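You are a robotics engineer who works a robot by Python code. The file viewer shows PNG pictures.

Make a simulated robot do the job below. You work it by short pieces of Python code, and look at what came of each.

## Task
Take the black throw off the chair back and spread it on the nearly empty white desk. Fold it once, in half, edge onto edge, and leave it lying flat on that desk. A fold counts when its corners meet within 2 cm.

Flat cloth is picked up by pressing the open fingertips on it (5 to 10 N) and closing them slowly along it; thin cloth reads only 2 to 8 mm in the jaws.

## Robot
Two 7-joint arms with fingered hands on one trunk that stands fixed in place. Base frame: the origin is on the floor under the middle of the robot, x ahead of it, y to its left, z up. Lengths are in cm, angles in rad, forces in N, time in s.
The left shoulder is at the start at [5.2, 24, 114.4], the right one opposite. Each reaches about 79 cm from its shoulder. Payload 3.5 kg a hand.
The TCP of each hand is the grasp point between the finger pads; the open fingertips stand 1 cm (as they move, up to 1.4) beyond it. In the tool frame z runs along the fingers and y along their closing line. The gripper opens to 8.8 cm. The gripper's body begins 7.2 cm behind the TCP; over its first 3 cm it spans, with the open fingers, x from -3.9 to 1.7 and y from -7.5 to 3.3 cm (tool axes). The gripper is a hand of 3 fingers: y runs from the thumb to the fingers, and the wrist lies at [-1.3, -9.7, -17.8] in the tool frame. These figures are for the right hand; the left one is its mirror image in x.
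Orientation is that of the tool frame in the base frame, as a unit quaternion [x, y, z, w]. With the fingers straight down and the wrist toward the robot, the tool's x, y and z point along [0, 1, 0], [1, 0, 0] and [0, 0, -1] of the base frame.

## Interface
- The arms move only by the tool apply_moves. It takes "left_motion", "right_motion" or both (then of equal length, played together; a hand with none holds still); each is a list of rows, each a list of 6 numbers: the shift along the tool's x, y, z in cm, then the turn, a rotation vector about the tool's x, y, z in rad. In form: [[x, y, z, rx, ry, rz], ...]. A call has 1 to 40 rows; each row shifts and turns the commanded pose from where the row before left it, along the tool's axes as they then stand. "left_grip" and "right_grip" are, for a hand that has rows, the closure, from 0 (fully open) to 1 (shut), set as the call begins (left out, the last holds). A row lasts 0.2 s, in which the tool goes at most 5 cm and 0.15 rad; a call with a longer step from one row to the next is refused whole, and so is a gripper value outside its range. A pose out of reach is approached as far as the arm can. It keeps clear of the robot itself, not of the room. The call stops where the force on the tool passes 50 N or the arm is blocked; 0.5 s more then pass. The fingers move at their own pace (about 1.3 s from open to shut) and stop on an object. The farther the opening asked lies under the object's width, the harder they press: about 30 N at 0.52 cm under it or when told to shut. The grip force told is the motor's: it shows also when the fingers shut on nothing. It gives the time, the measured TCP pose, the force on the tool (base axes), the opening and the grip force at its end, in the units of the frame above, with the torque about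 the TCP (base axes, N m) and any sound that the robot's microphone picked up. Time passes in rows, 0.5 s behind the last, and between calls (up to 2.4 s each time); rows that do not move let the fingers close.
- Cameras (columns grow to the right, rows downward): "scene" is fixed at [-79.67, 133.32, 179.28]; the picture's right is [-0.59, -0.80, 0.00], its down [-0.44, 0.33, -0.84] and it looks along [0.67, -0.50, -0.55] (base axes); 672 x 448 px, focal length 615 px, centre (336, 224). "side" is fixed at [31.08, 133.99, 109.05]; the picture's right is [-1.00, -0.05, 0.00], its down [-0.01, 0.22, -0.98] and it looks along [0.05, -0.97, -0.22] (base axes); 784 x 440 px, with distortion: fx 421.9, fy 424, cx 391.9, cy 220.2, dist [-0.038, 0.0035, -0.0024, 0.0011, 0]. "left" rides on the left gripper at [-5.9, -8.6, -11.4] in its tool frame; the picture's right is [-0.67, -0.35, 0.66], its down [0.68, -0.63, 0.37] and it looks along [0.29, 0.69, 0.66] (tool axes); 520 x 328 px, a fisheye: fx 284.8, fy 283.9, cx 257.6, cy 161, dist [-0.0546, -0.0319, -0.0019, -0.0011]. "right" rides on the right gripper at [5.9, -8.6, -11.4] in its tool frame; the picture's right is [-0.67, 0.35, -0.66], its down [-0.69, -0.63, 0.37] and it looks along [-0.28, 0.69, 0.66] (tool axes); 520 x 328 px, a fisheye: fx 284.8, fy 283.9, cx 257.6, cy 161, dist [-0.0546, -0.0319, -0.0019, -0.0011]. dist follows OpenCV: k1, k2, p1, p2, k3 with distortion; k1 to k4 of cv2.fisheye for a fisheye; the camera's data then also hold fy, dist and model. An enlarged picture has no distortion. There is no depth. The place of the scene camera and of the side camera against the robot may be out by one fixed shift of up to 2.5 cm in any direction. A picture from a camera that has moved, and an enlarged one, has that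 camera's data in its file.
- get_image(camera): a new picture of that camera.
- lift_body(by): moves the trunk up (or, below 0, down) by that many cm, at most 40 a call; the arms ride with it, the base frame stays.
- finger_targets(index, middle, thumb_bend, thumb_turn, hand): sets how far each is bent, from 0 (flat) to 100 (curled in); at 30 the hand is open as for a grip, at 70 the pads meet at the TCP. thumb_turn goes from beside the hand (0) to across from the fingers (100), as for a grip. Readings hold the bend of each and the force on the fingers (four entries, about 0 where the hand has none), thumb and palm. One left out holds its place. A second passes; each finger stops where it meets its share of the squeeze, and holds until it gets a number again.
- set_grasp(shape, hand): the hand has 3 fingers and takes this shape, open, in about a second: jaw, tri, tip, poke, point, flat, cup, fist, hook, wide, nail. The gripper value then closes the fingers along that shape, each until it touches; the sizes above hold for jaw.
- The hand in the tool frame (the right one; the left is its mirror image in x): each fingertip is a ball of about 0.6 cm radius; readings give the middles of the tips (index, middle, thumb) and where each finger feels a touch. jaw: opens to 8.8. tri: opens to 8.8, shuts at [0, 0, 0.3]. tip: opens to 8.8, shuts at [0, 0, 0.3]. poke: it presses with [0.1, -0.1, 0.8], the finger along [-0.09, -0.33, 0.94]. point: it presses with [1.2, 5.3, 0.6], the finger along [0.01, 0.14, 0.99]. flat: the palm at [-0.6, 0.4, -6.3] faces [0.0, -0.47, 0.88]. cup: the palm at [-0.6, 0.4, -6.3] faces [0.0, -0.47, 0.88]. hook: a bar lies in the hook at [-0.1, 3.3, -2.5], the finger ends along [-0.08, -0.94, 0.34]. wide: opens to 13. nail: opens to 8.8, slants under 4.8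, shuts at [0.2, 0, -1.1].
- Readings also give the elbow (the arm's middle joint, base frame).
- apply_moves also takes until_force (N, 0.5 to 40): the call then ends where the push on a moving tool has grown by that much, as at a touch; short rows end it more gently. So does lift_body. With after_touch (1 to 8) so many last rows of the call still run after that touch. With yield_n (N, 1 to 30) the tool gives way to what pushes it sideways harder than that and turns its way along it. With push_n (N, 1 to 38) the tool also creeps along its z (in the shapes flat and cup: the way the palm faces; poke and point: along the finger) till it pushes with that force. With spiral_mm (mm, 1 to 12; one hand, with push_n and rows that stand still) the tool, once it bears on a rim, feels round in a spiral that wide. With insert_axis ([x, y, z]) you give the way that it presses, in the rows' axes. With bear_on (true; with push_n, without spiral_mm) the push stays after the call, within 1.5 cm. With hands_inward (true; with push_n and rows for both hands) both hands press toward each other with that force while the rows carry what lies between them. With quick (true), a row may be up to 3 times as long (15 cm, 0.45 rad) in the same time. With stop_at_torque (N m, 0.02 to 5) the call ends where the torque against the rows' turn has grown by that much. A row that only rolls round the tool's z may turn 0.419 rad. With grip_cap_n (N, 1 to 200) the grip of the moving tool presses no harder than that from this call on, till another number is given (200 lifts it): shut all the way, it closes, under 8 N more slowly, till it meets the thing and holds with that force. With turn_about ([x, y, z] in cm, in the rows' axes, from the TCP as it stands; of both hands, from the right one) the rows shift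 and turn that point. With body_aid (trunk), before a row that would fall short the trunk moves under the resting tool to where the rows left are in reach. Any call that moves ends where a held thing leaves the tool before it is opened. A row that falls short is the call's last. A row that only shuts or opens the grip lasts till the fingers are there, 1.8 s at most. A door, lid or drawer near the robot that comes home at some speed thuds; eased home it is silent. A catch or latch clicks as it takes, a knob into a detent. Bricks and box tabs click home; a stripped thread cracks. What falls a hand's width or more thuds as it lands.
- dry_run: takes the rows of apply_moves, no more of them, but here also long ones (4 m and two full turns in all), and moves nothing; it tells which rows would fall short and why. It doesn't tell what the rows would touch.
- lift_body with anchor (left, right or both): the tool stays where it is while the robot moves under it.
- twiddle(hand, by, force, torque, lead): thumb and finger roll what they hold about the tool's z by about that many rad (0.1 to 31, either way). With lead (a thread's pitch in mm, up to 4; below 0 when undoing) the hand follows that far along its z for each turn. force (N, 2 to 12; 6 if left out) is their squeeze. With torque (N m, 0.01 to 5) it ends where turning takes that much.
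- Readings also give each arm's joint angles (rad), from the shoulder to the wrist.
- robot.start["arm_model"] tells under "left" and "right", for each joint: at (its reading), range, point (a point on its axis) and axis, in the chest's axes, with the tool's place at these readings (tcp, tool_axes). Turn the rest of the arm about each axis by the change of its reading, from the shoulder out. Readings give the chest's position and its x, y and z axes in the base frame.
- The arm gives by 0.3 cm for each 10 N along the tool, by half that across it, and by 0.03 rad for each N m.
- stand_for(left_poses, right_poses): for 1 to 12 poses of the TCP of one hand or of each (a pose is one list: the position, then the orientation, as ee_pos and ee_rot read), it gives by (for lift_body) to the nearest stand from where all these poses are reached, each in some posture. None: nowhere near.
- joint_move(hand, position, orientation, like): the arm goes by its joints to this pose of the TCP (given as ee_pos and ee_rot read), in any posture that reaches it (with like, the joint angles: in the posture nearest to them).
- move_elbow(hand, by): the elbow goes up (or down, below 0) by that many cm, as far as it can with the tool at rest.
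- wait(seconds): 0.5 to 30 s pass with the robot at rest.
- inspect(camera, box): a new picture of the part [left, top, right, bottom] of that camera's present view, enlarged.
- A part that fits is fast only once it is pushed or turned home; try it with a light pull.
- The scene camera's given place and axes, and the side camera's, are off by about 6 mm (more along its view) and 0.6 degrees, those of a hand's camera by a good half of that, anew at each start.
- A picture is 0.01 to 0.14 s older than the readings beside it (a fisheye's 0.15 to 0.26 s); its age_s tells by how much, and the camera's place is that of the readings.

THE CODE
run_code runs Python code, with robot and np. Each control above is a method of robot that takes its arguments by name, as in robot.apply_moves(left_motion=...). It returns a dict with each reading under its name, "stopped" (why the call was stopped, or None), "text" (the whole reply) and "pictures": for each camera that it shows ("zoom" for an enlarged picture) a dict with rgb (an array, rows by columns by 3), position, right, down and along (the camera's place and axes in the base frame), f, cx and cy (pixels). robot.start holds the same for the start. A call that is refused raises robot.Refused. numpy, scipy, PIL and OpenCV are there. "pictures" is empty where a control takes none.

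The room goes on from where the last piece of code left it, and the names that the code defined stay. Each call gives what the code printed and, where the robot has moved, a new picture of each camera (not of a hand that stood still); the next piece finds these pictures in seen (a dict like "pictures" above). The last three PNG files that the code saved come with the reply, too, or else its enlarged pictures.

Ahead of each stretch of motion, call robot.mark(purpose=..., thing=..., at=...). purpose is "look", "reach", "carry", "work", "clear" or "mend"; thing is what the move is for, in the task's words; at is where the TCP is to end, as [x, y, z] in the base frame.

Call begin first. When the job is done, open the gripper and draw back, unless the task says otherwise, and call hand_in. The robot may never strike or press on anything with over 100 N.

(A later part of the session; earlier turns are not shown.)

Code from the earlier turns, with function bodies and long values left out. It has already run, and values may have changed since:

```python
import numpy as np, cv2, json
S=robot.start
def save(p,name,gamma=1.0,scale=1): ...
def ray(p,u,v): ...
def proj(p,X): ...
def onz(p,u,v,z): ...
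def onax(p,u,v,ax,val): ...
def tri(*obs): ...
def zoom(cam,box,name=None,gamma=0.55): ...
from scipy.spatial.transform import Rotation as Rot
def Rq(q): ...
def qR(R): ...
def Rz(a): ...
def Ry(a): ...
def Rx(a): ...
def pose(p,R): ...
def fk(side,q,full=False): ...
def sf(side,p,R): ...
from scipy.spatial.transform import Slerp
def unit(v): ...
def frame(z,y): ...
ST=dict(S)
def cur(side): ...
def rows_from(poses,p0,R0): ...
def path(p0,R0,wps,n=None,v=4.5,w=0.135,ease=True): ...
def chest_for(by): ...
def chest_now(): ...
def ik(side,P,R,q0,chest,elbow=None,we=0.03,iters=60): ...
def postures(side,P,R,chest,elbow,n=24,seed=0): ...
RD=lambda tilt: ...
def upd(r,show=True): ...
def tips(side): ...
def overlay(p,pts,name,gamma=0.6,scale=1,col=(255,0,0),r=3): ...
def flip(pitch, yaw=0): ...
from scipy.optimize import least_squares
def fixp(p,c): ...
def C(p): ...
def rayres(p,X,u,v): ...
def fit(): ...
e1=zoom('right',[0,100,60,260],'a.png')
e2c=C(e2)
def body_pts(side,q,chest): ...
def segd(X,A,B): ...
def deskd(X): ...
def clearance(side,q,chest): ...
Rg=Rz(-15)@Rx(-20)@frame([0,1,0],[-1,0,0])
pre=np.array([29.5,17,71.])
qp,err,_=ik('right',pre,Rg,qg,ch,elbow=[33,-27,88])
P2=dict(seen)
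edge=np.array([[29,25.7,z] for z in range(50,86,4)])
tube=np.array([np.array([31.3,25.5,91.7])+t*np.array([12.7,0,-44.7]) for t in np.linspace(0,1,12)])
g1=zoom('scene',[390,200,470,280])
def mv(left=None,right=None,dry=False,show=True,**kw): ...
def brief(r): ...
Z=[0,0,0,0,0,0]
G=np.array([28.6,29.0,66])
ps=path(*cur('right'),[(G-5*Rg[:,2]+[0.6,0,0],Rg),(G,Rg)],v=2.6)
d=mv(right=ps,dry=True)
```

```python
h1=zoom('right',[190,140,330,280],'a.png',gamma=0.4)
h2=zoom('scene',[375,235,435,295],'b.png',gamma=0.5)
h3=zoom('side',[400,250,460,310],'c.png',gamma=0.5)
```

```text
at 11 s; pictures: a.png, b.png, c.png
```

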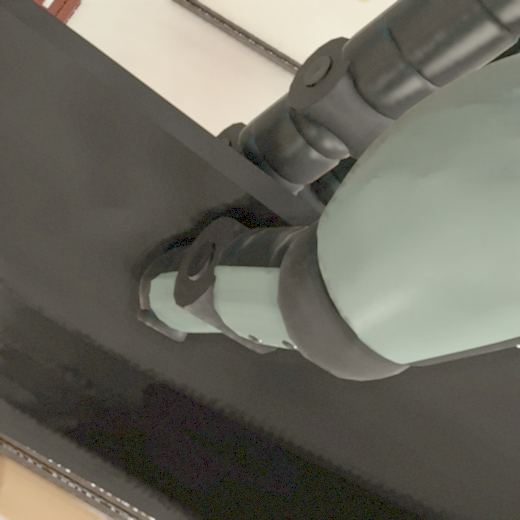

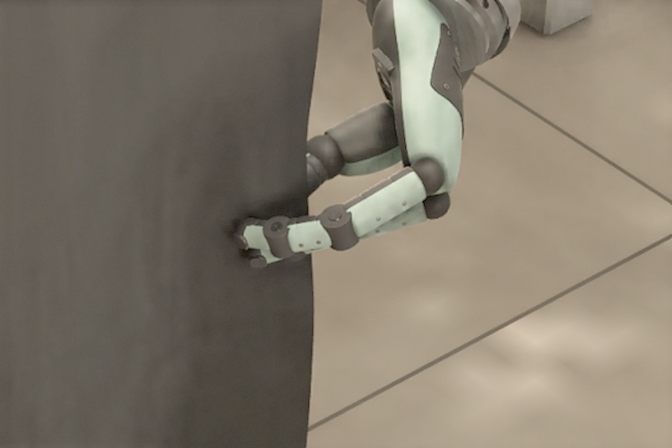

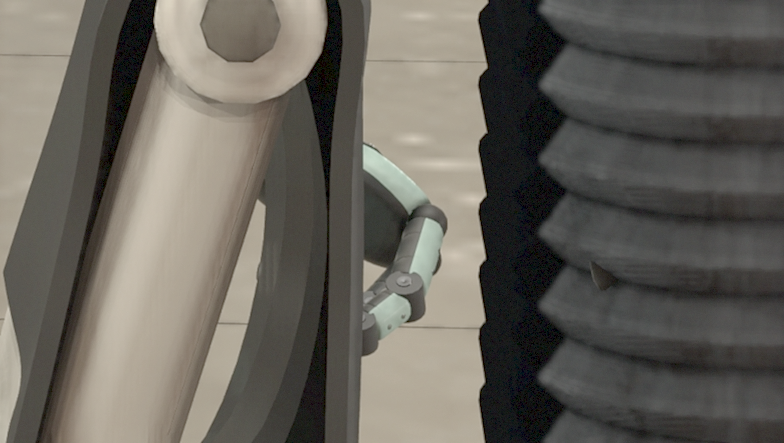

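```python
def track(side,poses,q0,chest,sub=3):
    q=np.array(q0,float); out=[]
    for P,R in poses:
        q,err,pts=ik(side,P,R,q,chest,iters=25); out.append((q.copy(),err,pts[3]))
    return out
ch=chest_now()
for roll,pit in ((45,20),(70,20),(90,20),(60,0)):
    a=np.radians(roll)
    Rh=Ry(-pit)@frame([1,0,0],[0,np.cos(a),np.sin(a)])
    wps=[([30.5,17,77],Rg),([37,8,100],Rz(-25)@Rx(20)@Rg),([50,-6,152],Rh)]
    ps=path(*cur('right'),wps)
    print(roll,pit,len(ps),Rh[:,0]); d=mv(right=ps,dry=True)
    tr_=track('right',ps,ST['right_joint angles'],ch); print(tr_[-1], min(clearance('right',t[0],ch)[0] for t in tr_))
```

```text
45 20 23 [ 0.24  0.71 -0.66]
every row is in reach
right fingertips at the last pose, as now bent (base frame): [[50.2, -5.4, 152.0], [50.0, -6.3, 153.1], [50.5, -6.5, 151.6]]
(array([ 2.48,  1.13, -1.08,  1.71,  0.47, -0.82,  0.74]), np.float64(3.6591639405367423e-07), array([ 30.24, -37.34, 124.74])) (np.float64(1.7826959075263091), 'thumb')
70 20 23 [ 0.12  0.94 -0.32]
every row is in reach
right fingertips at the last pose, as now bent (base frame): [[50.2, -5.4, 152.2], [50.1, -6.6, 152.9], [50.6, -6.2, 151.4]]
(array([ 2.19,  0.88, -0.68,  1.72,  0.2 , -1.11,  1.04]), np.float64(6.649665058773758e-07), array([ 36.83, -32.58, 119.4 ])) (np.float64(1.7826959075263091), 'thumb')
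90 20 23 [ 0.  1. -0.]
every row is in reach
right fingertips at the last pose, as now bent (base frame): [[50.1, -5.4, 152.4], [50.2, -6.8, 152.6], [50.6, -5.9, 151.4]]
(array([ 2.06,  0.59, -0.43,  1.69, -0.07, -1.25,  1.18]), np.float64(9.65810902770979e-07), array([ 40.36, -25.53, 114.96])) (np.float64(1.7826959075263091), 'thumb')
60 0 23 [ 0.    0.87 -0.5 ]
every row is in reach
right fingertips at the last pose, as now bent (base frame): [[50.2, -5.4, 152.0], [50.4, -6.5, 152.9], [50.3, -6.4, 151.3]]
(array([ 2.57,  1.05, -1.03,  1.6 ,  0.9 , -1.15,  0.9 ]), np.float64(6.094610302798949e-07), array([ 29.76, -34.71, 126.9 ])) (np.float64(1.7826959075263091), 'thumb')
at 11 s; pictures: scene, side
```

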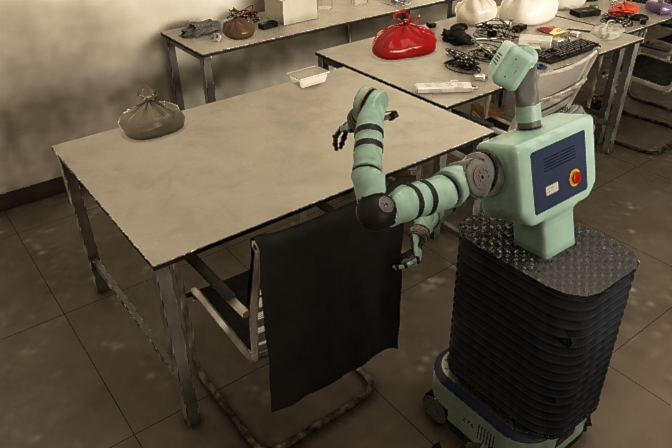

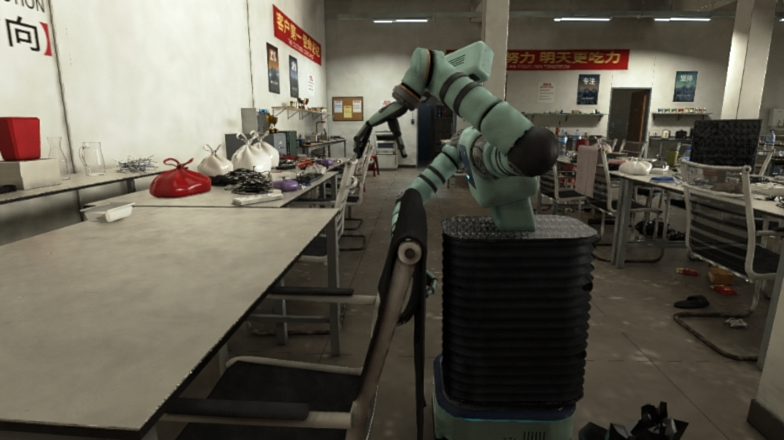

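```python
a=np.radians(75)
Rh=Ry(-10)@frame([1,0,0],[0,np.cos(a),np.sin(a)])
wps=[([30.5,18,78],Rg),([36,10,102],Rz(-20)@Rx(20)@Rg),([49,-6,152],Rh)]
ps=path(*cur('right'),wps,v=3.8)
d=mv(right=ps,dry=True)
if 'fall short' not in d['text']:
    robot.mark(purpose='carry',thing='black throw',at=[49,-6,152])
    r=mv(right=ps)
```

```text
every row is in reach
right fingertips at the last pose, as now bent (base frame): [[49.2, -5.3, 152.2], [49.3, -6.6, 152.8], [49.5, -6.1, 151.3]]
t 17.1 stopped None
left [37.82, 39.14, 103.9] [0.708, 0.707, 0.001, 0.0] F [0.0, -0.1, 0.0] w 8.76 gf 0.0 ff [0.0, 0.1, 0.0, 0.1, 0.1, 0.0] 
    q [-0.264, 1.555, 1.279, 2.227, 2.32, -1.967, 1.25] elbow [8.44, 54.24, 105.34]
right [49.05, -5.77, 152.19] [0.39, 0.513, 0.467, 0.606] F [0.7, -0.2, -2.2] w 0.0 gf 29.9 ff [0.0, 0.0, 0.1, 0.0, 0.1, 0.0] 
    q [2.293, 0.88, -0.693, 1.714, 0.48, -1.342, 1.115] elbow [35.37, -31.51, 121.97]
{"right joints allow a turn about the tool's z of": [1.222, -4.887]}
chest [5.87, 0.22, 104.07] [-12.5, 33.0]
at 17 s; pictures: scene, right, side
```

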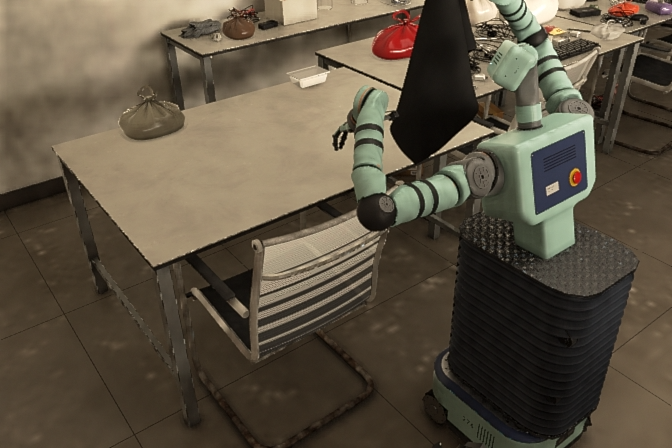

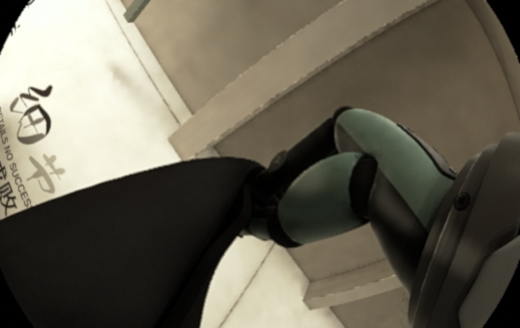

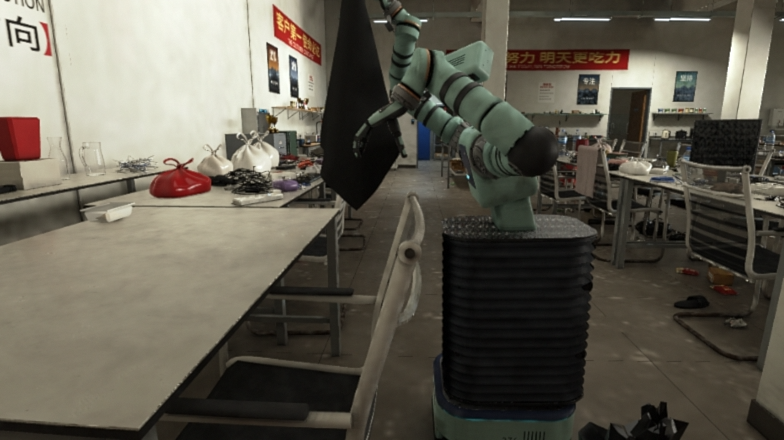

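```python
k1=zoom('scene',[340,0,520,175],'a.png',gamma=0.4)
k2=zoom('side',[270,0,450,220],'b.png',gamma=0.4)
k3=zoom('left',[300,0,520,140],'c.png',gamma=0.4)
```

```text
at 20 s; pictures: a.png, b.png, c.png
```

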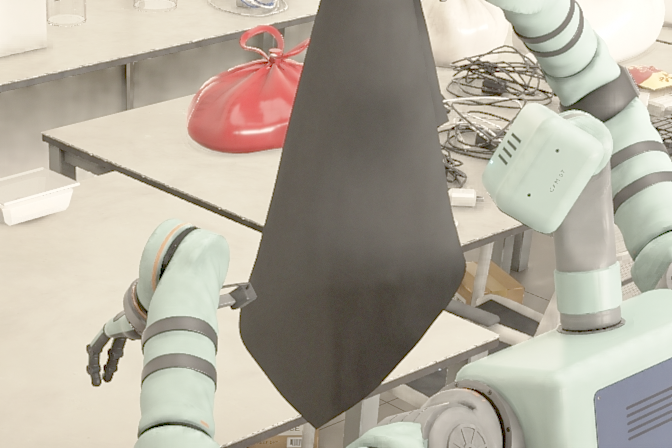

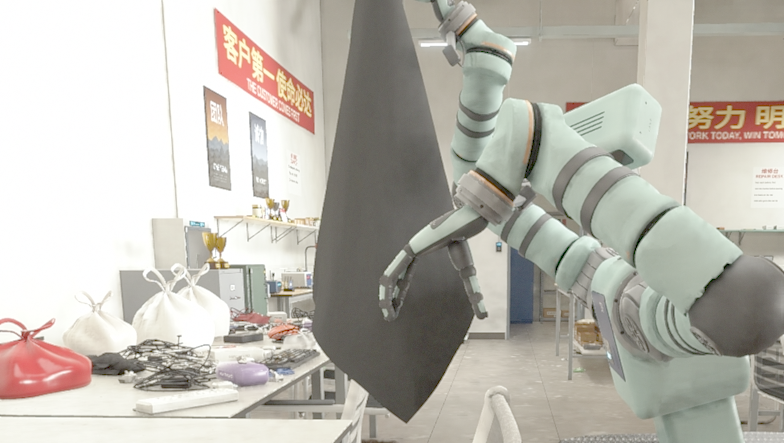

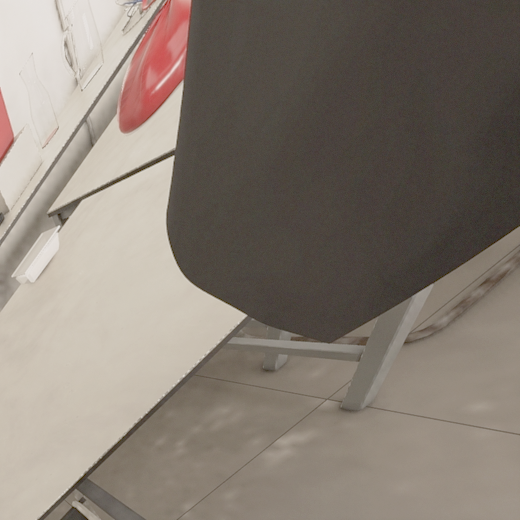

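```python
print('lowest',tri((C(k1),317,429),(C(k2),407,423),(k3,331,342)))
print('right',tri((C(k1),465,262),(C(k2),474,316)))
print('small',[onax(C(k1),446,123,1,y) for y in (-15,-10,-5,0)])
print('left',tri((C(k1),241,335),(C(k2),313,325)))
k4=zoom('right',[0,130,280,328],'a.png',gamma=0.4)
k5=zoom('scene',[440,0,510,130],'b.png',gamma=0.4)
k6=zoom('left',[420,0,520,200],'c.png',gamma=0.4)
for k in (k4,k6): print({a:b for a,b in k.items() if a!='rgb'})
```

```text
lowest (array([45.3 ,  4.17, 84.65]), [0.87, 0.18, 0.97])
right (array([ 36.83, -13.15, 102.72]), [3.06, 3.06])
small [array([ 45.34, -15.  , 120.52]), array([ 41.06, -10.  , 122.54]), array([ 36.79,  -5.  , 124.55]), array([ 32.51,   0.  , 126.57])]
left (array([56.9 ,  7.94, 97.75]), [2.83, 2.83])
{'position': array([ 39.48,  -2.32, 140.59]), 'right': array([-0.73, -0.56,  0.39]), 'down': array([ 0.44, -0.82, -0.36]), 'along': array([ 0.52, -0.09,  0.85]), 'f': 223.1, 'cx': 478.1, 'cy': 41.5, 'age_s': 0.187}
{'position': array([ 29.19,  33.03, 115.16]), 'right': array([-0.35, -0.67, -0.66]), 'down': array([-0.63,  0.69, -0.36]), 'along': array([ 0.69,  0.29, -0.66]), 'f': 217.4, 'cx': 53.6, 'cy': 466.0, 'age_s': 0.249}
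at 23 s; pictures: a.png, b.png, c.png
```

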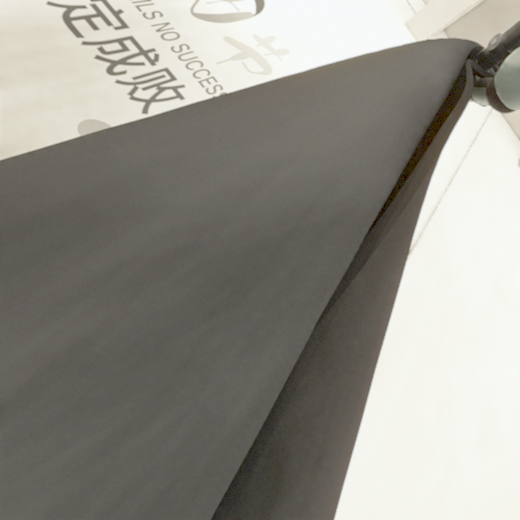

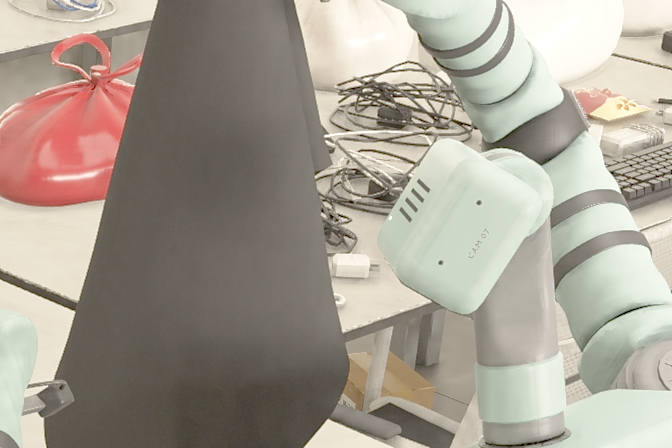

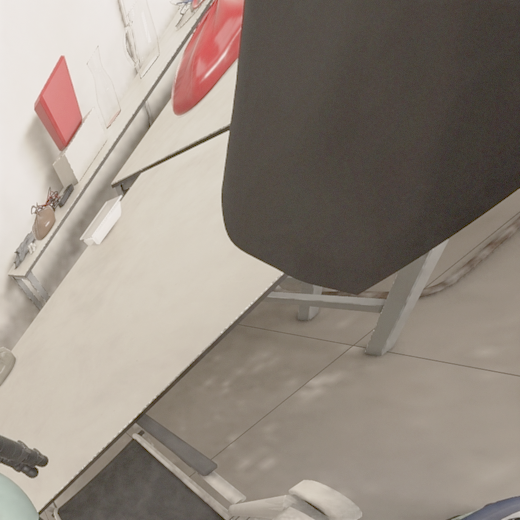

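```python
m1=zoom('right',[200,130,330,260],'a.png',gamma=0.4)
m2=zoom('left',[470,0,520,60],'b.png',gamma=0.35)
m3=zoom('side',[310,0,420,110],'c.png',gamma=0.35)
print({a:b for a,b in m2.items() if a!='rgb'})
```

```text
{'position': array([ 29.19,  33.03, 115.16]), 'right': array([-0.35, -0.67, -0.66]), 'down': array([-0.63,  0.69, -0.36]), 'along': array([ 0.69,  0.29, -0.66]), 'f': 320.7, 'cx': -168.0, 'cy': 687.6, 'age_s': 0.249}
at 24 s; pictures: a.png, b.png, c.png
```

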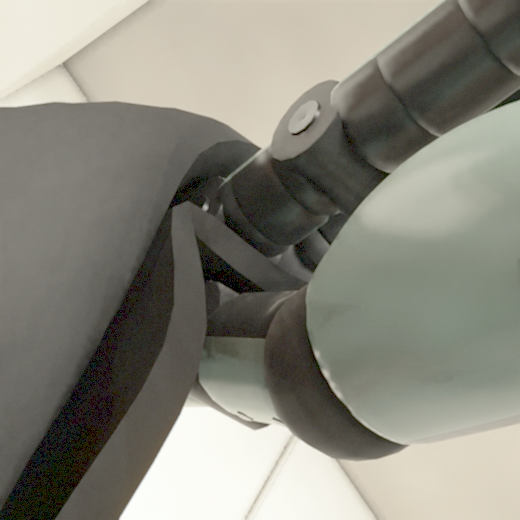

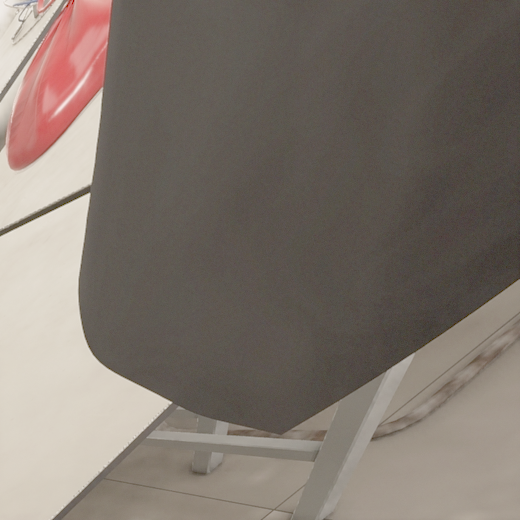

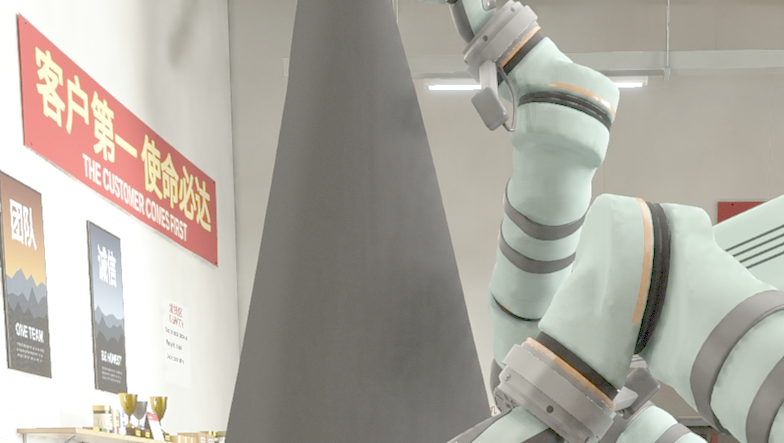

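```python
def rolled(roll,pit,yaw=0):
    a=np.radians(roll); return Rz(yaw)@Ry(-pit)@frame([1,0,0],[0,np.cos(a),np.sin(a)])
wps=[([50,-6,153],rolled(0,20)),([50,-6,154],rolled(-90,32))]
ps=path(*cur('right'),wps,w=0.145)
d=mv(right=ps,dry=True)
tr_=track('right',ps,ST['right_joint angles'],chest_now()); print(len(ps),tr_[-1])
if 'fall short' not in d['text']:
    robot.mark(purpose='mend',thing='black throw',at=[50,-6,154])
    r=mv(right=ps)
```

```text
every row is in reach
right fingertips at the last pose, as now bent (base frame): [[50.1, -6.6, 154.1], [50.5, -5.2, 153.8], [49.7, -5.9, 154.8]]
22 (array([ 2.97,  0.78, -1.42,  1.1 ,  1.78, -1.73, -1.69]), np.float64(0.014746852611759535), array([ 23.51, -25.51, 133.97]))
t 29.3 stopped None
left [37.82, 39.14, 103.9] [0.708, 0.707, 0.001, 0.0] F [-0.4, -0.5, 0.5] w 8.76 gf 0.1 ff [0.0, 0.0, 0.1, 0.1, 0.0, 0.0] 
    q [-0.264, 1.559, 1.283, 2.225, 2.323, -1.969, 1.253] elbow [8.74, 54.49, 105.33]
right [49.94, -5.97, 153.89] [0.343, -0.344, 0.62, -0.617] F [0.2, -0.1, -1.4] w 0.0 gf 29.4 ff [0.0, 0.0, 0.0, 0.0, 0.1, 0.0] 
    q [2.796, 0.712, -1.018, 1.082, 1.6, -1.995, -1.663] elbow [27.19, -24.19, 131.53]
{"right joints allow a turn about the tool's z of": [2.967, -2.269]}
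chest [5.77, 0.27, 103.82] [-12.5, 33.0]
at 29 s; pictures: scene, right, side
```

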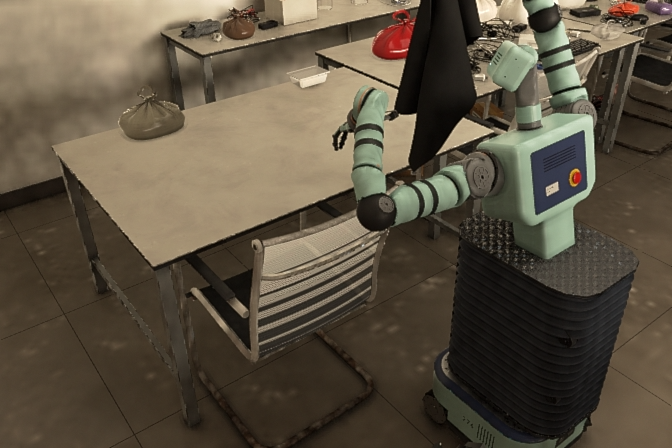

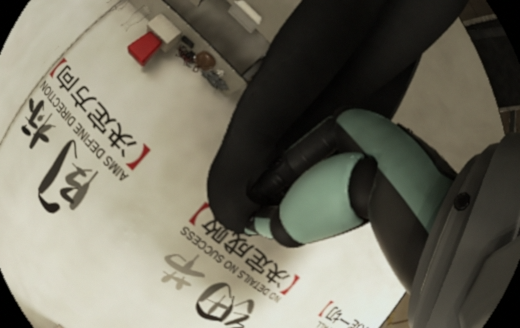

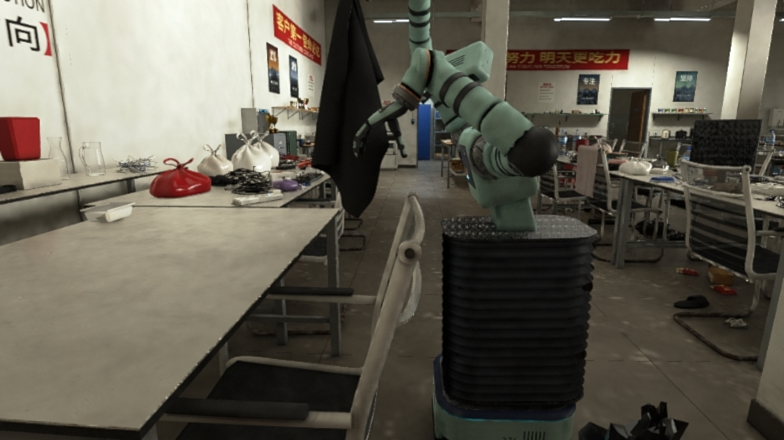

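```python
k1=zoom('scene',[370,0,510,180],'a.png',gamma=0.4)
k2=zoom('side',[290,0,420,225],'b.png',gamma=0.4)
k3=zoom('left',[400,0,520,140],'c.png',gamma=0.35)
```

```text
at 33 s; pictures: a.png, b.png, c.png
```

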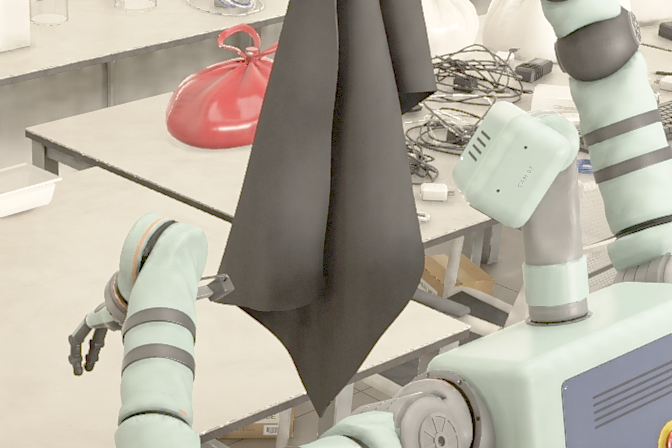

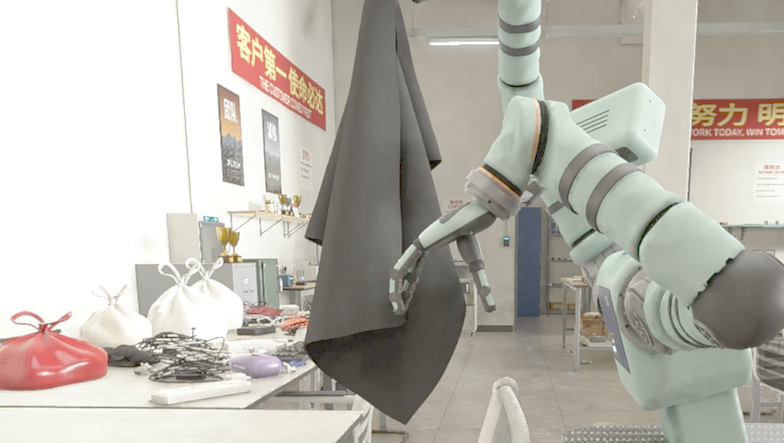

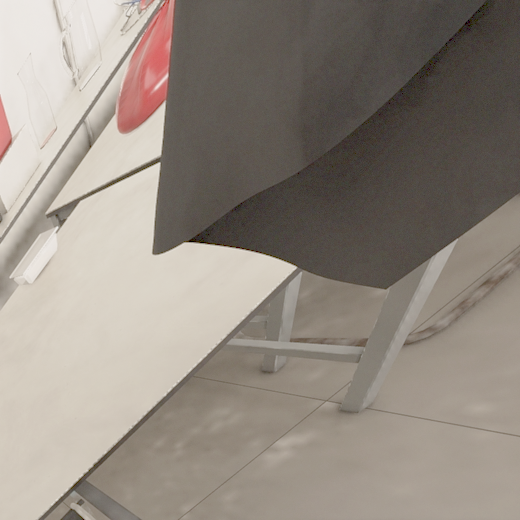

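```python
k4=zoom('right',[300,0,520,140],'a.png',gamma=0.35)
k5=zoom('scene',[440,10,510,80],'b.png',gamma=0.4)
k6=zoom('side',[345,30,415,110],'c.png',gamma=0.4)
```

```text
at 34 s; pictures: a.png, b.png, c.png
```

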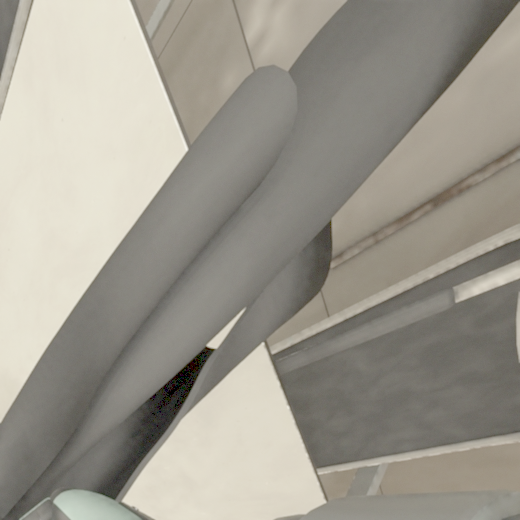

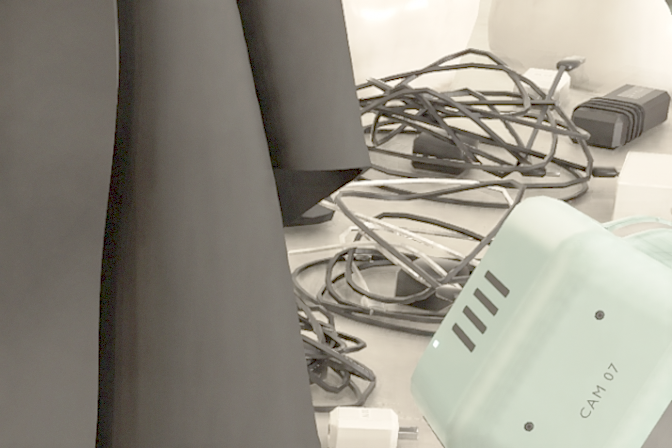

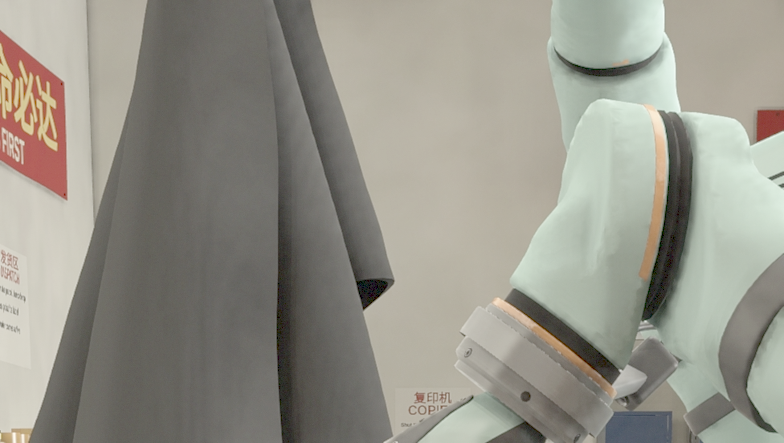

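```python
print('FR',tri((C(k1),325,290),(C(k2),405,322),(k3,300,172)))
print('FR',tri((C(k1),325,290),(C(k2),405,322)),tri((C(k1),325,290),(k3,300,172)))
print('fold',tri((C(k2),304,343),(k3,154,254)))
print('FL',tri((C(k1),321,417),(C(k2),406,425),(k3,387,289)))
print('loop',tri((C(k5),370,168),(C(k6),395,283)))
print('right fold',tri((C(k1),423,275),(C(k2),466,310)))
n1=zoom('scene',[405,85,465,135],'a.png',gamma=0.35)
n2=zoom('left',[440,0,500,60],'b.png',gamma=0.3)
n3=zoom('side',[325,130,400,190],'c.png',gamma=0.35)
```

```text
FR (array([47.88,  1.32, 99.18]), [4.04, 0.81, 4.4])
FR (array([48.16, -4.36, 98.99]), [0.63, 0.63]) (array([ 71.93, -26.75,  82.39]), [3.46, 3.46])
fold (array([62.13,  6.18, 95.74]), [0.34, 0.34])
FL (array([48.09, -4.79, 80.82]), [0.38, 0.11, 0.47])
loop (array([ 42.18, -14.08, 124.98]), [0.08, 0.08])
right fold (array([ 38.87, -12.65, 101.14]), [1.45, 1.45])
at 36 s; pictures: a.png, b.png, c.png
```

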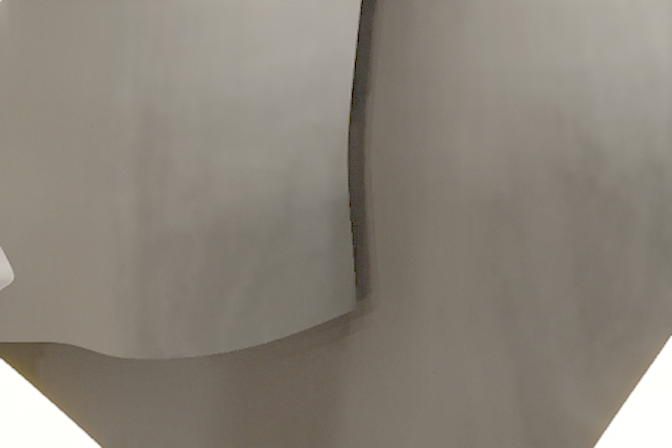

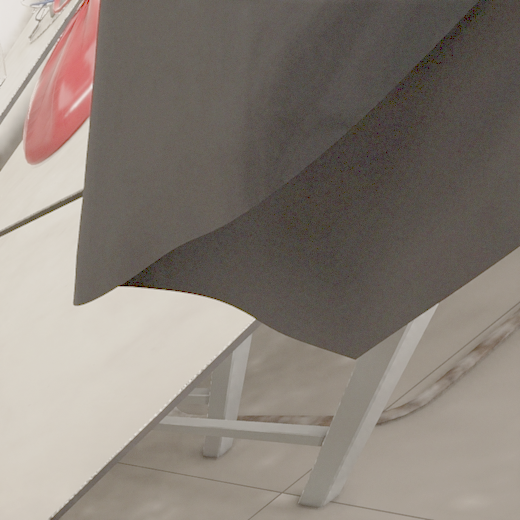

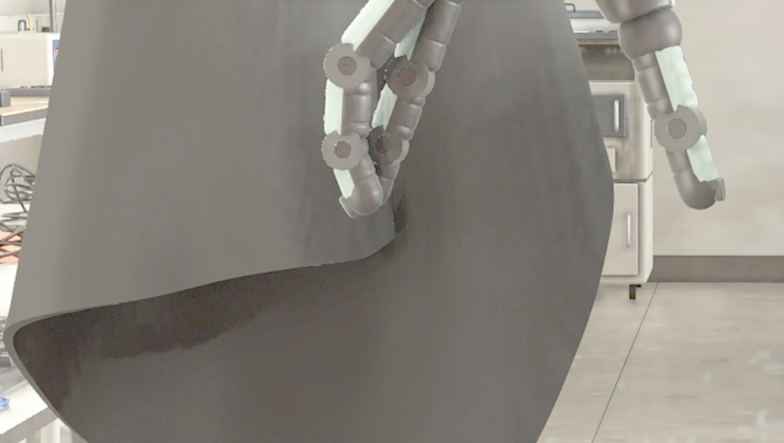

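```python
n1=zoom('scene',[420,120,490,175],'a.png',gamma=0.4)
n2=zoom('side',[325,170,395,225],'b.png',gamma=0.4)
def chest_for(by):
    pitch=0.1425-0.01455*by
    return np.array([1.46-0.435*by,0.16,114.82+1.09*by]),Ry(np.degrees(pitch))
for by in (0,5,10):
  for az in (40,15,-10):
    chh=chest_for(by); Pg=np.array([50,0,83.5+10+by])
    R=Rz(az)@frame([1,0,0],[0,-1,0])
    for q,e in postures('left',Pg,R,chh,[35,35,115+by],n=8): print(by,az,q,e,'roll %.2f'%(q[4]+q[6]),'chair %.1f %s'%clearance('left',q,chh)[0])
```

```text
0 40 [ 1.46  0.28 -1.76  1.78  0.77 -2.5   1.42] [ 36.2   21.28 106.98] roll 2.18 chair 8.3 upper
0 40 [ 1.47  0.28 -1.76  1.78  1.95  2.5   2.6 ] [ 36.25  21.18 107.16] roll 4.54 chair 8.5 upper
0 40 [ 1.94  0.06 -2.19  1.77  2.66  2.38 -3.  ] [ 35.24  11.58 118.36] roll -0.35 chair 18.6 fore
0 15 [ 1.49  0.53 -1.88  2.01  0.13 -1.88  1.11] [ 36.55  28.49 109.71] roll 1.24 chair 6.2 fore
0 -10 [ 1.56  0.75 -2.03  2.03  1.92  1.29 -2.71] [ 35.63  34.06 113.86] roll -0.79 chair 3.7 fore
0 -10 [ 1.56  0.75 -2.03  2.03 -0.5  -1.29  1.16] [ 35.62  34.06 113.86] roll 0.66 chair 3.7 fore
5 40 [ 1.39  0.26 -1.76  1.7   0.65 -2.34  1.32] [ 33.89  21.39 112.67] roll 1.98 chair 13.1 fore
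5 40 [ 1.39  0.26 -1.77  1.7   2.06  2.34  2.73] [ 33.93  21.31 112.81] roll 4.79 chair 13.2 fore
5 40 [ 1.81  0.07 -2.16  1.69  2.64  2.29 -3.  ] [ 33.55  13.01 122.66] roll -0.36 chair 20.7 fore
5 15 [ 1.42  0.51 -1.88  1.93  0.08 -1.78  1.1 ] [ 34.27  28.49 115.47] roll 1.18 chair 10.5 fore
5 15 [ 1.93  0.14 -2.42  1.91  0.65 -2.03  1.89] [ 33.64  14.25 126.68] roll 2.54 chair 14.4 fore
5 -10 [ 1.49  0.71 -2.03  1.94  1.91  1.23 -2.62] [ 33.48  33.64 119.36] roll -0.71 chair 7.2 fore
5 -10 [ 1.49  0.71 -2.03  1.94 -0.55 -1.23  1.2 ] [ 33.48  33.64 119.36] roll 0.66 chair 7.2 fore
10 40 [ 1.32  0.23 -1.77  1.61  0.57 -2.2   1.25] [ 31.53  21.31 118.27] roll 1.81 chair 17.8 fore
10 40 [ 1.32  0.23 -1.77  1.61  2.16  2.2   2.84] [ 31.56  21.25 118.38] roll 5.00 chair 17.9 fore
10 40 [ 1.67  0.08 -2.14  1.6   2.63  2.19 -3.  ] [ 31.65  14.34 126.83] roll -0.38 chair 22.4 cam
10 15 [ 1.35  0.48 -1.89  1.83  0.03 -1.68  1.09] [ 31.97  28.32 121.12] roll 1.13 chair 14.9 fore
10 15 [ 1.43  0.45 -1.98  1.83  2.18  1.74 -3.  ] [ 32.54  26.75 123.12] roll -0.82 chair 15.6 fore
10 -10 [ 1.42  0.66 -2.02  1.84  1.9   1.17 -2.53] [ 31.33  33.11 124.73] roll -0.63 chair 10.8 fore
10 -10 [ 1.42  0.66 -2.02  1.84 -0.6  -1.17  1.26] [ 31.33  33.11 124.73] roll 0.66 chair 10.8 fore
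at 36 s; pictures: a.png, b.png
```

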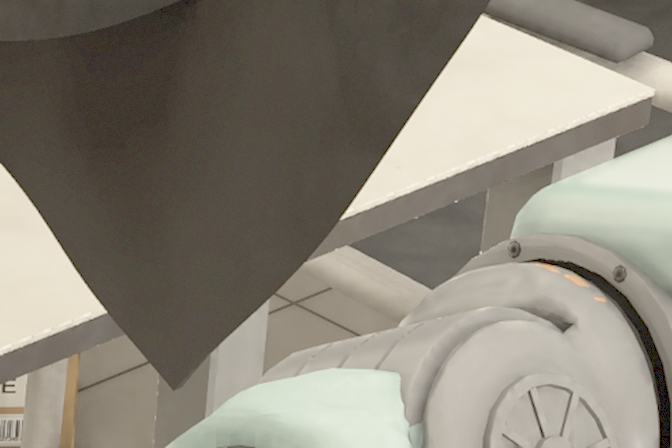

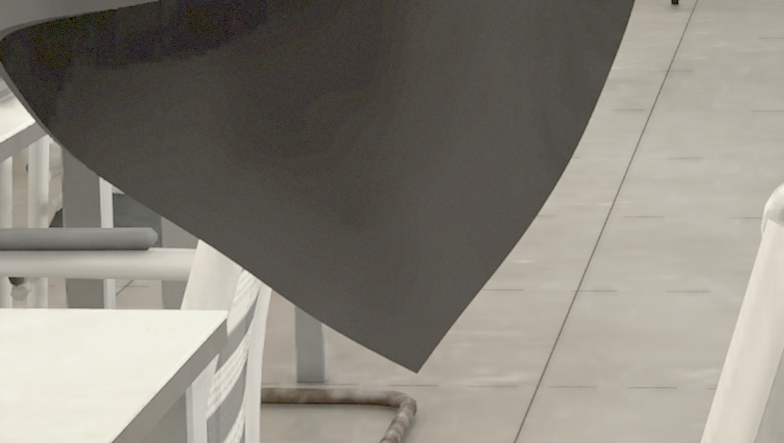

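```python
def dens(pl,n=200):
    pl=np.array(pl,float); s=np.r_[0,np.cumsum(np.linalg.norm(np.diff(pl,axis=0),axis=1))]; t=np.linspace(0,s[-1],n)
    return np.stack([np.interp(t,s,pl[:,0]),np.interp(t,s,pl[:,1])],1)
def edge3d(views,X0,dists):
    """points on an edge at given distances from corner X0; views=[(pic,polyline)] starting at the corner"""
    D=[]
    for p,pl in views:
        d=dens(pl); off=proj(p,X0)[0]-d[0]; D.append((p,d+off,p['f']))
    out=[]
    for r in dists:
        best=None
        def f(a):
            X=X0+r*np.array([np.cos(a[1])*np.cos(a[0]),np.cos(a[1])*np.sin(a[0]),np.sin(a[1])])
            return [np.min(np.linalg.norm(d-proj(p,X)[0],axis=1))/ff*np.linalg.norm(X-p['position']) for p,d,ff in D]
        for a0 in np.arange(0,6.28,0.8):
            for a1 in (-0.6,0.1,0.8):
                s=least_squares(f,[a0,a1],diff_step=None,x_scale=0.1,method='trf',max_nfev=30)
                if best is None or s.cost<best.cost: best=s
        a=best.x; dv=np.array([np.cos(a[1])*np.cos(a[0]),np.cos(a[1])*np.sin(a[0]),np.sin(a[1])]); out.append(dv)
        print(r,dv,'az %.0f'%np.degrees(np.arctan2(dv[1],dv[0])),np.round(best.fun,2))
    return out
kk=zoom('left',[440,0,500,60])
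FL,res=tri((C(n1),176,389),(C(n2),417,372),(kk,356,359)); print(FL,res)
print('short'); es=edge3d([(C(n1),[(176,389),(140,350),(106,313),(60,248),(30,198),(0,162)]),(C(n2),[(417,372),(330,326),(270,288),(197,240),(110,183),(50,136),(0,66)]),(kk,[(356,359),(300,343),(257,321),(215,299),(170,289),(120,286)])],FL,[5,10,15])
print('long'); el=edge3d([(C(n1),[(176,389),(215,347),(270,298),(340,220),(400,135),(485,13)]),(C(n2),[(417,372),(470,302),(530,225),(575,155),(610,70),(634,0)]),(kk,[(356,359),(400,328),(440,303),(520,245)])],FL,[5,10,15])
```

```text
[47.74 -4.84 80.72] [0.61, 0.24, 0.77]
short
5 [0.86 0.07 0.5 ] az 5 [0.16 0.01 0.06]
10 [0.85 0.03 0.52] az 2 [0.12 0.05 0.07]
15 [ 0.9  -0.07  0.43] az -4 [1.55 1.4  0.32]
long
5 [-0.61  0.06  0.79] az 174 [0.   0.02 0.01]
10 [-0.55  0.27  0.79] az 154 [1.14 0.21 0.44]
15 [-0.49  0.47  0.73] az 136 [2.91 0.21 1.01]
at 36 s; pictures: 246_zoom.png
```

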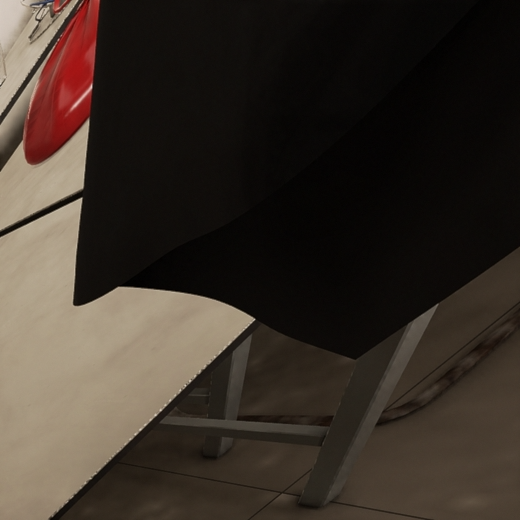

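```python
robot.mark(purpose='carry',thing='black throw',at=[50,-6,171])
r=upd(robot.lift_body(by=17),False); brief(r); print(r['chest axes'])
```

```text
t 38.3 stopped None
left [37.87, 39.21, 120.58] [0.708, 0.706, -0.001, 0.001] F [0.1, -0.1, -0.7] w 8.76 gf 0.1 ff [0.1, 0.0, 0.0, 0.0, 0.0, 0.0] 
    q [-0.239, 1.74, 0.798, 2.091, 2.108, -1.621, 1.075] elbow [4.49, 53.6, 128.23]
right [50.0, -6.07, 170.84] [0.338, -0.345, 0.621, -0.617] F [-0.5, -0.1, -1.5] w 0.0 gf 30.0 ff [0.0, 0.0, 0.1, 0.0, 0.0, 0.1] 
    q [2.377, 0.571, -0.742, 0.997, 1.292, -1.906, -1.808] elbow [25.27, -22.13, 147.26]
chest [-0.75, 0.08, 121.95] [-29.5, 16.0]
[[0.9975, -0.0001, -0.0708], [0.0, 1.0, -0.0015], [0.0708, 0.0015, 0.9975]]
at 38 s; pictures: scene, right, left, side
```

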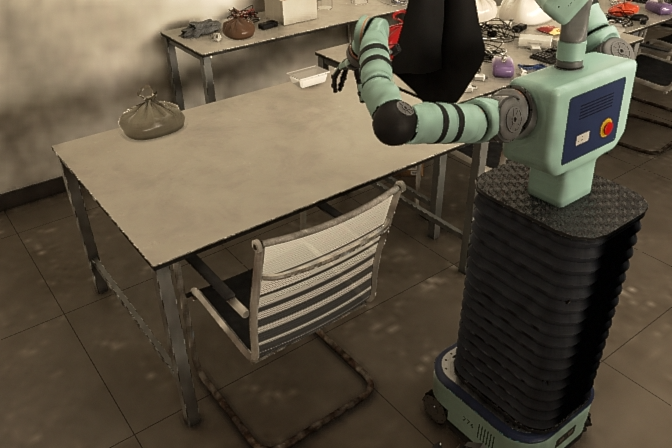

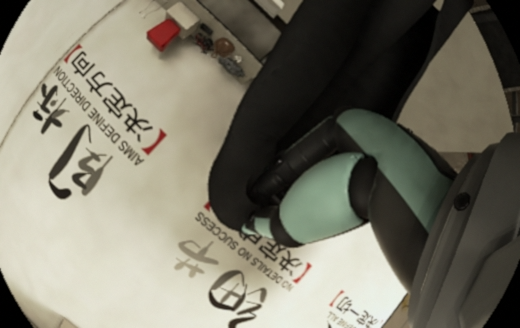

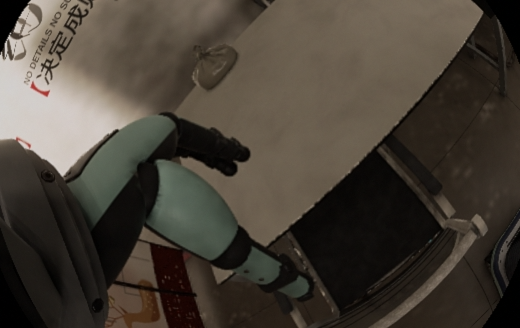

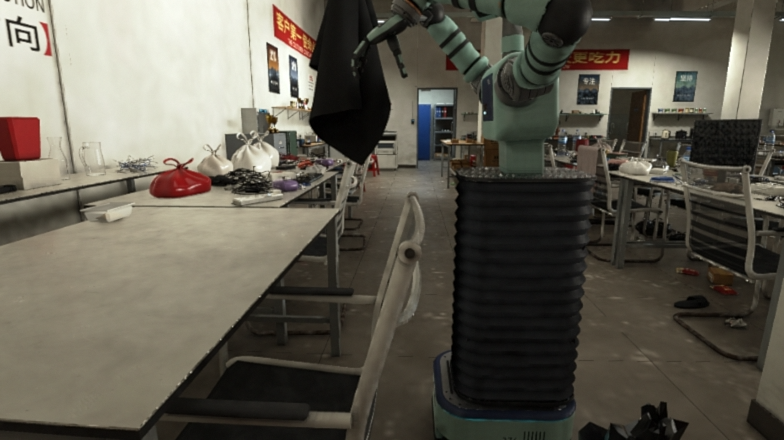

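```python
n2=zoom('side',[305,90,405,175],'a.png',gamma=0.4)
kk=zoom('left',[440,0,520,70],'b.png',gamma=0.4)
ch=chest_now()
RL1=frame([1,0,0],[0,-1,0])
GL=np.array([48.4,-4.8,101]); preL=GL+[-1,2,-9]
qg,err,pts=ik('left',GL,RL1,[1.45,0.6,-1.95,1.9,-0.35,-1.45,1.15],ch,elbow=[34,30,122]); print(qg,err,pts[3],clearance('left',qg,ch)[:2])
qp,err,pts=ik('left',preL,RL1,qg,ch,elbow=[34,30,122]); print(qp,err,pts[3])
q0=np.array(ST['left_joint angles'])
for t in np.linspace(0,1,13):
    c,d,P,E=clearance('left',q0+t*(qp-q0),ch); print('%.2f'%t,P,E,'chair %.1f %s desk %.1f %s'%(c+d))
```

```text
[ 1.51  0.5  -1.95  1.94 -0.12 -1.54  1.1 ] 2.4664406054629696e-08 [ 34.82  27.37 119.66] ((np.float64(13.317217113138845), 'fore'), (np.float64(31.3812390578806), 'fing'))
[ 1.42  0.37 -2.17  1.75 -0.19 -1.67  1.35] 3.4452573403543665e-08 [ 34.17  24.86 115.22]
0.00 [ 37.54  38.84 120.99] [  4.46  53.37 128.46] chair 26.0 thumb desk 51.9 fing
0.08 [ 39.34  43.07 116.13] [  4.81  53.97 124.63] chair 21.4 thumb desk 46.7 fing
0.17 [ 41.03  45.24 110.43] [  6.09  54.   120.74] chair 16.2 thumb desk 40.7 fing
0.25 [ 42.86  45.16 104.53] [  8.21  53.39 117.06] chair 11.5 thumb desk 34.6 fing
0.33 [44.86 42.98 99.07] [ 11.04  52.1  113.84] chair 8.4 thumb desk 28.7 fing
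0.42 [46.95 39.05 94.55] [ 14.4   50.14 111.27] chair 8.1 thumb desk 23.8 fing
0.50 [48.96 33.82 91.29] [ 18.04  47.56 109.48] chair 8.1 cam desk 20.0 fing
0.58 [50.7  27.72 89.4 ] [ 21.72  44.44 108.56] chair 7.4 cam desk 17.8 fing
0.67 [51.92 21.13 88.76] [ 25.22  40.9  108.5 ] chair 5.8 fore desk 17.1 fing
0.75 [52.36 14.37 89.14] [ 28.34  37.05 109.25] chair 5.4 fore desk 17.7 fing
0.83 [51.78  7.8  90.12] [ 30.93  33.03 110.7 ] chair 6.0 fore desk 19.4 fing
0.92 [50.08  1.89 91.24] [ 32.89  28.94 112.74] chair 6.9 fore desk 21.9 fing
1.00 [47.4 -2.8 92. ] [ 34.17  24.86 115.22] chair 7.7 fore desk 24.7 fing
at 41 s; pictures: a.png, b.png
```

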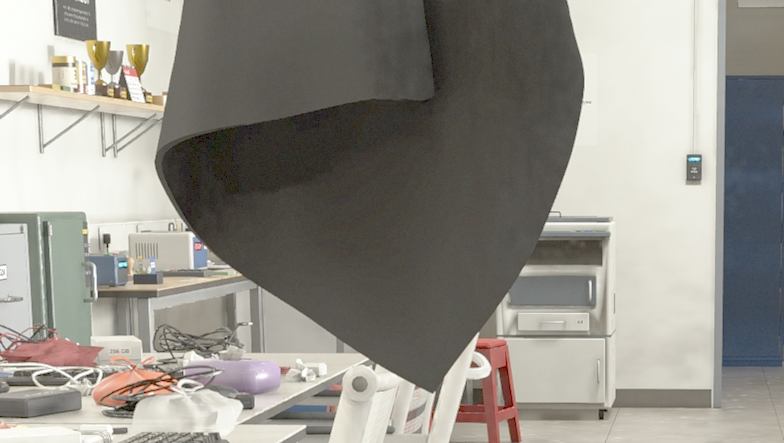

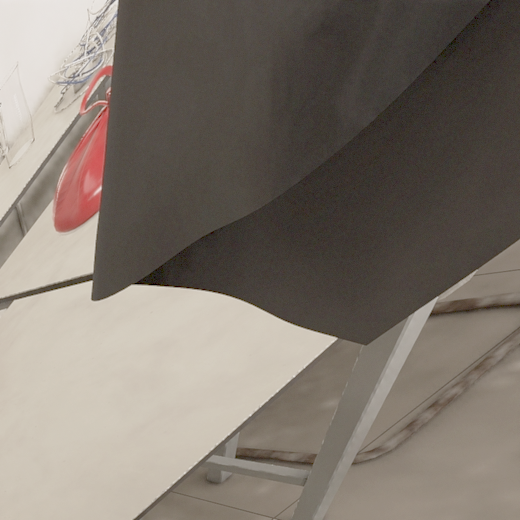

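```python
FL,res=tri((C(n2),433,393),(kk,366,345)); print(FL,res)
GL=np.array([48.4,-4.8,101]); preL=GL+[-2,0,-8]
p0,R0_=cur('left')
print(np.degrees(Rot.from_matrix(RL1@R0_.T).as_rotvec()))
sl=Slerp([0,1],Rot.from_matrix([R0_,RL1]))
wps=[([44,22,104],sl(0.55).as_matrix()),([45.5,7,95],sl(0.9).as_matrix()),(preL,RL1)]
ps=path(p0,R0_,wps)
d=mv(left=ps,dry=True)
tr_=track('left',ps,ST['left_joint angles'],ch)
for (P,R),t in zip(ps,tr_): print(P,t[0],t[2],'%.2f'%t[1],'chair %.1f %s'%clearance('left',t[0],ch)[0])
```

```text
[47.62 -3.88 97.9 ] [0.39, 0.39]
[ 69.28 -69.48 -69.09]
left hand would fall short: row 10, 11, 12, 13, 14, 15, 16, 17, 18 (row 10: joint 1, 2 at its end (1 is at the shoulder); short by 2.4 cm and 0.105 rad; another posture of the arm reaches the last pose; with body_aid the robot looks for a place from which the rows are in reach)
left fingertips at the last pose, as now bent (base frame): [[46.5, -9.8, 92.8], [46.6, -9.9, 94.2], [46.4, 0.1, 93.3]]
[ 38.35  38.43 119.55] [-0.24  1.74  0.75  2.13  2.01 -1.53  1.03] [  4.49  53.42 128.21] 0.00 chair 24.5 thumb
[ 39.27  36.78 117.52] [-0.24  1.74  0.67  2.23  1.82 -1.39  1.  ] [  4.65  53.41 128.18] 0.00 chair 22.2 thumb
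[ 40.13  35.01 115.53] [-0.24  1.78  0.57  2.31  1.6  -1.24  1.01] [  5.04  53.22 128.89] 0.00 chair 20.1 thumb
[ 40.93  33.14 113.58] [-0.24  1.86  0.45  2.39  1.34 -1.08  1.09] [  5.89  52.57 130.93] 0.00 chair 18.1 thumb
[ 41.68  31.18 111.66] [-0.3   2.05  0.34  2.44  0.97 -0.92  1.32] [  7.74  50.51 135.25] 0.00 chair 16.3 thumb
[ 42.35  29.12 109.79] [-0.51  2.22  0.41  2.46  0.61 -0.93  1.63] [ 11.01  47.92 138.04] 0.00 chair 14.8 thumb
[ 42.95  26.98 107.95] [-0.73  2.35  0.51  2.47  0.39 -1.07  1.83] [ 14.79  45.79 138.43] 0.00 chair 13.4 thumb
[ 43.47  24.78 106.15] [-0.9   2.48  0.58  2.45  0.27 -1.24  1.95] [ 18.6   43.53 137.7 ] 0.00 chair 11.9 cam
[ 43.91  22.51 104.39] [-1.1   2.57  0.7   2.41  0.2  -1.4   1.95] [ 21.6   42.36 135.17] 0.07 chair 9.2 cam
[ 44.27  20.19 102.61] [-1.15  2.57  0.73  2.37  0.14 -1.55  1.96] [ 21.88  42.57 134.31] 6.09 chair 8.6 cam
[ 44.56  17.79 100.76] [-1.15  2.57  0.72  2.35  0.1  -1.73  2.  ] [ 21.87  42.6  134.28] 13.14 chair 9.0 cam
[44.8  15.26 98.96] [-1.15  2.57  0.7   2.33  0.1  -1.93  2.03] [ 21.86  42.64 134.25] 20.16 chair 9.8 cam
[45.04 12.53 97.29] [-1.15  2.57  0.69  2.33  0.14 -2.17  2.07] [ 21.84  42.67 134.23] 27.28 chair 11.2 cam
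[45.28  9.53 95.87] [-1.15  2.57  0.69  2.33  0.24 -2.48  2.13] [ 21.84  42.66 134.23] 34.65 chair 13.0 fore
[45.58  6.03 94.74] [-1.15  2.57  0.75  2.35  0.43 -2.86  2.23] [ 21.9   42.54 134.34] 42.16 chair 14.0 fore
[45.92  1.73 93.84] [-1.15  2.57  0.84  2.35  0.4  -2.86  2.14] [ 21.96  42.35 134.53] 47.04 chair 15.6 fore
[46.24 -2.62 93.23] [-1.15  2.57  0.95  2.37  0.33 -2.86  1.98] [ 22.02  42.14 134.77] 52.31 chair 17.9 fore
[46.4 -4.8 93. ] [-1.15  2.57  1.02  2.39  0.28 -2.86  1.86] [ 22.04  42.03 134.91] 55.33 chair 19.3 fore
at 41 s; pictures: scene, side
```

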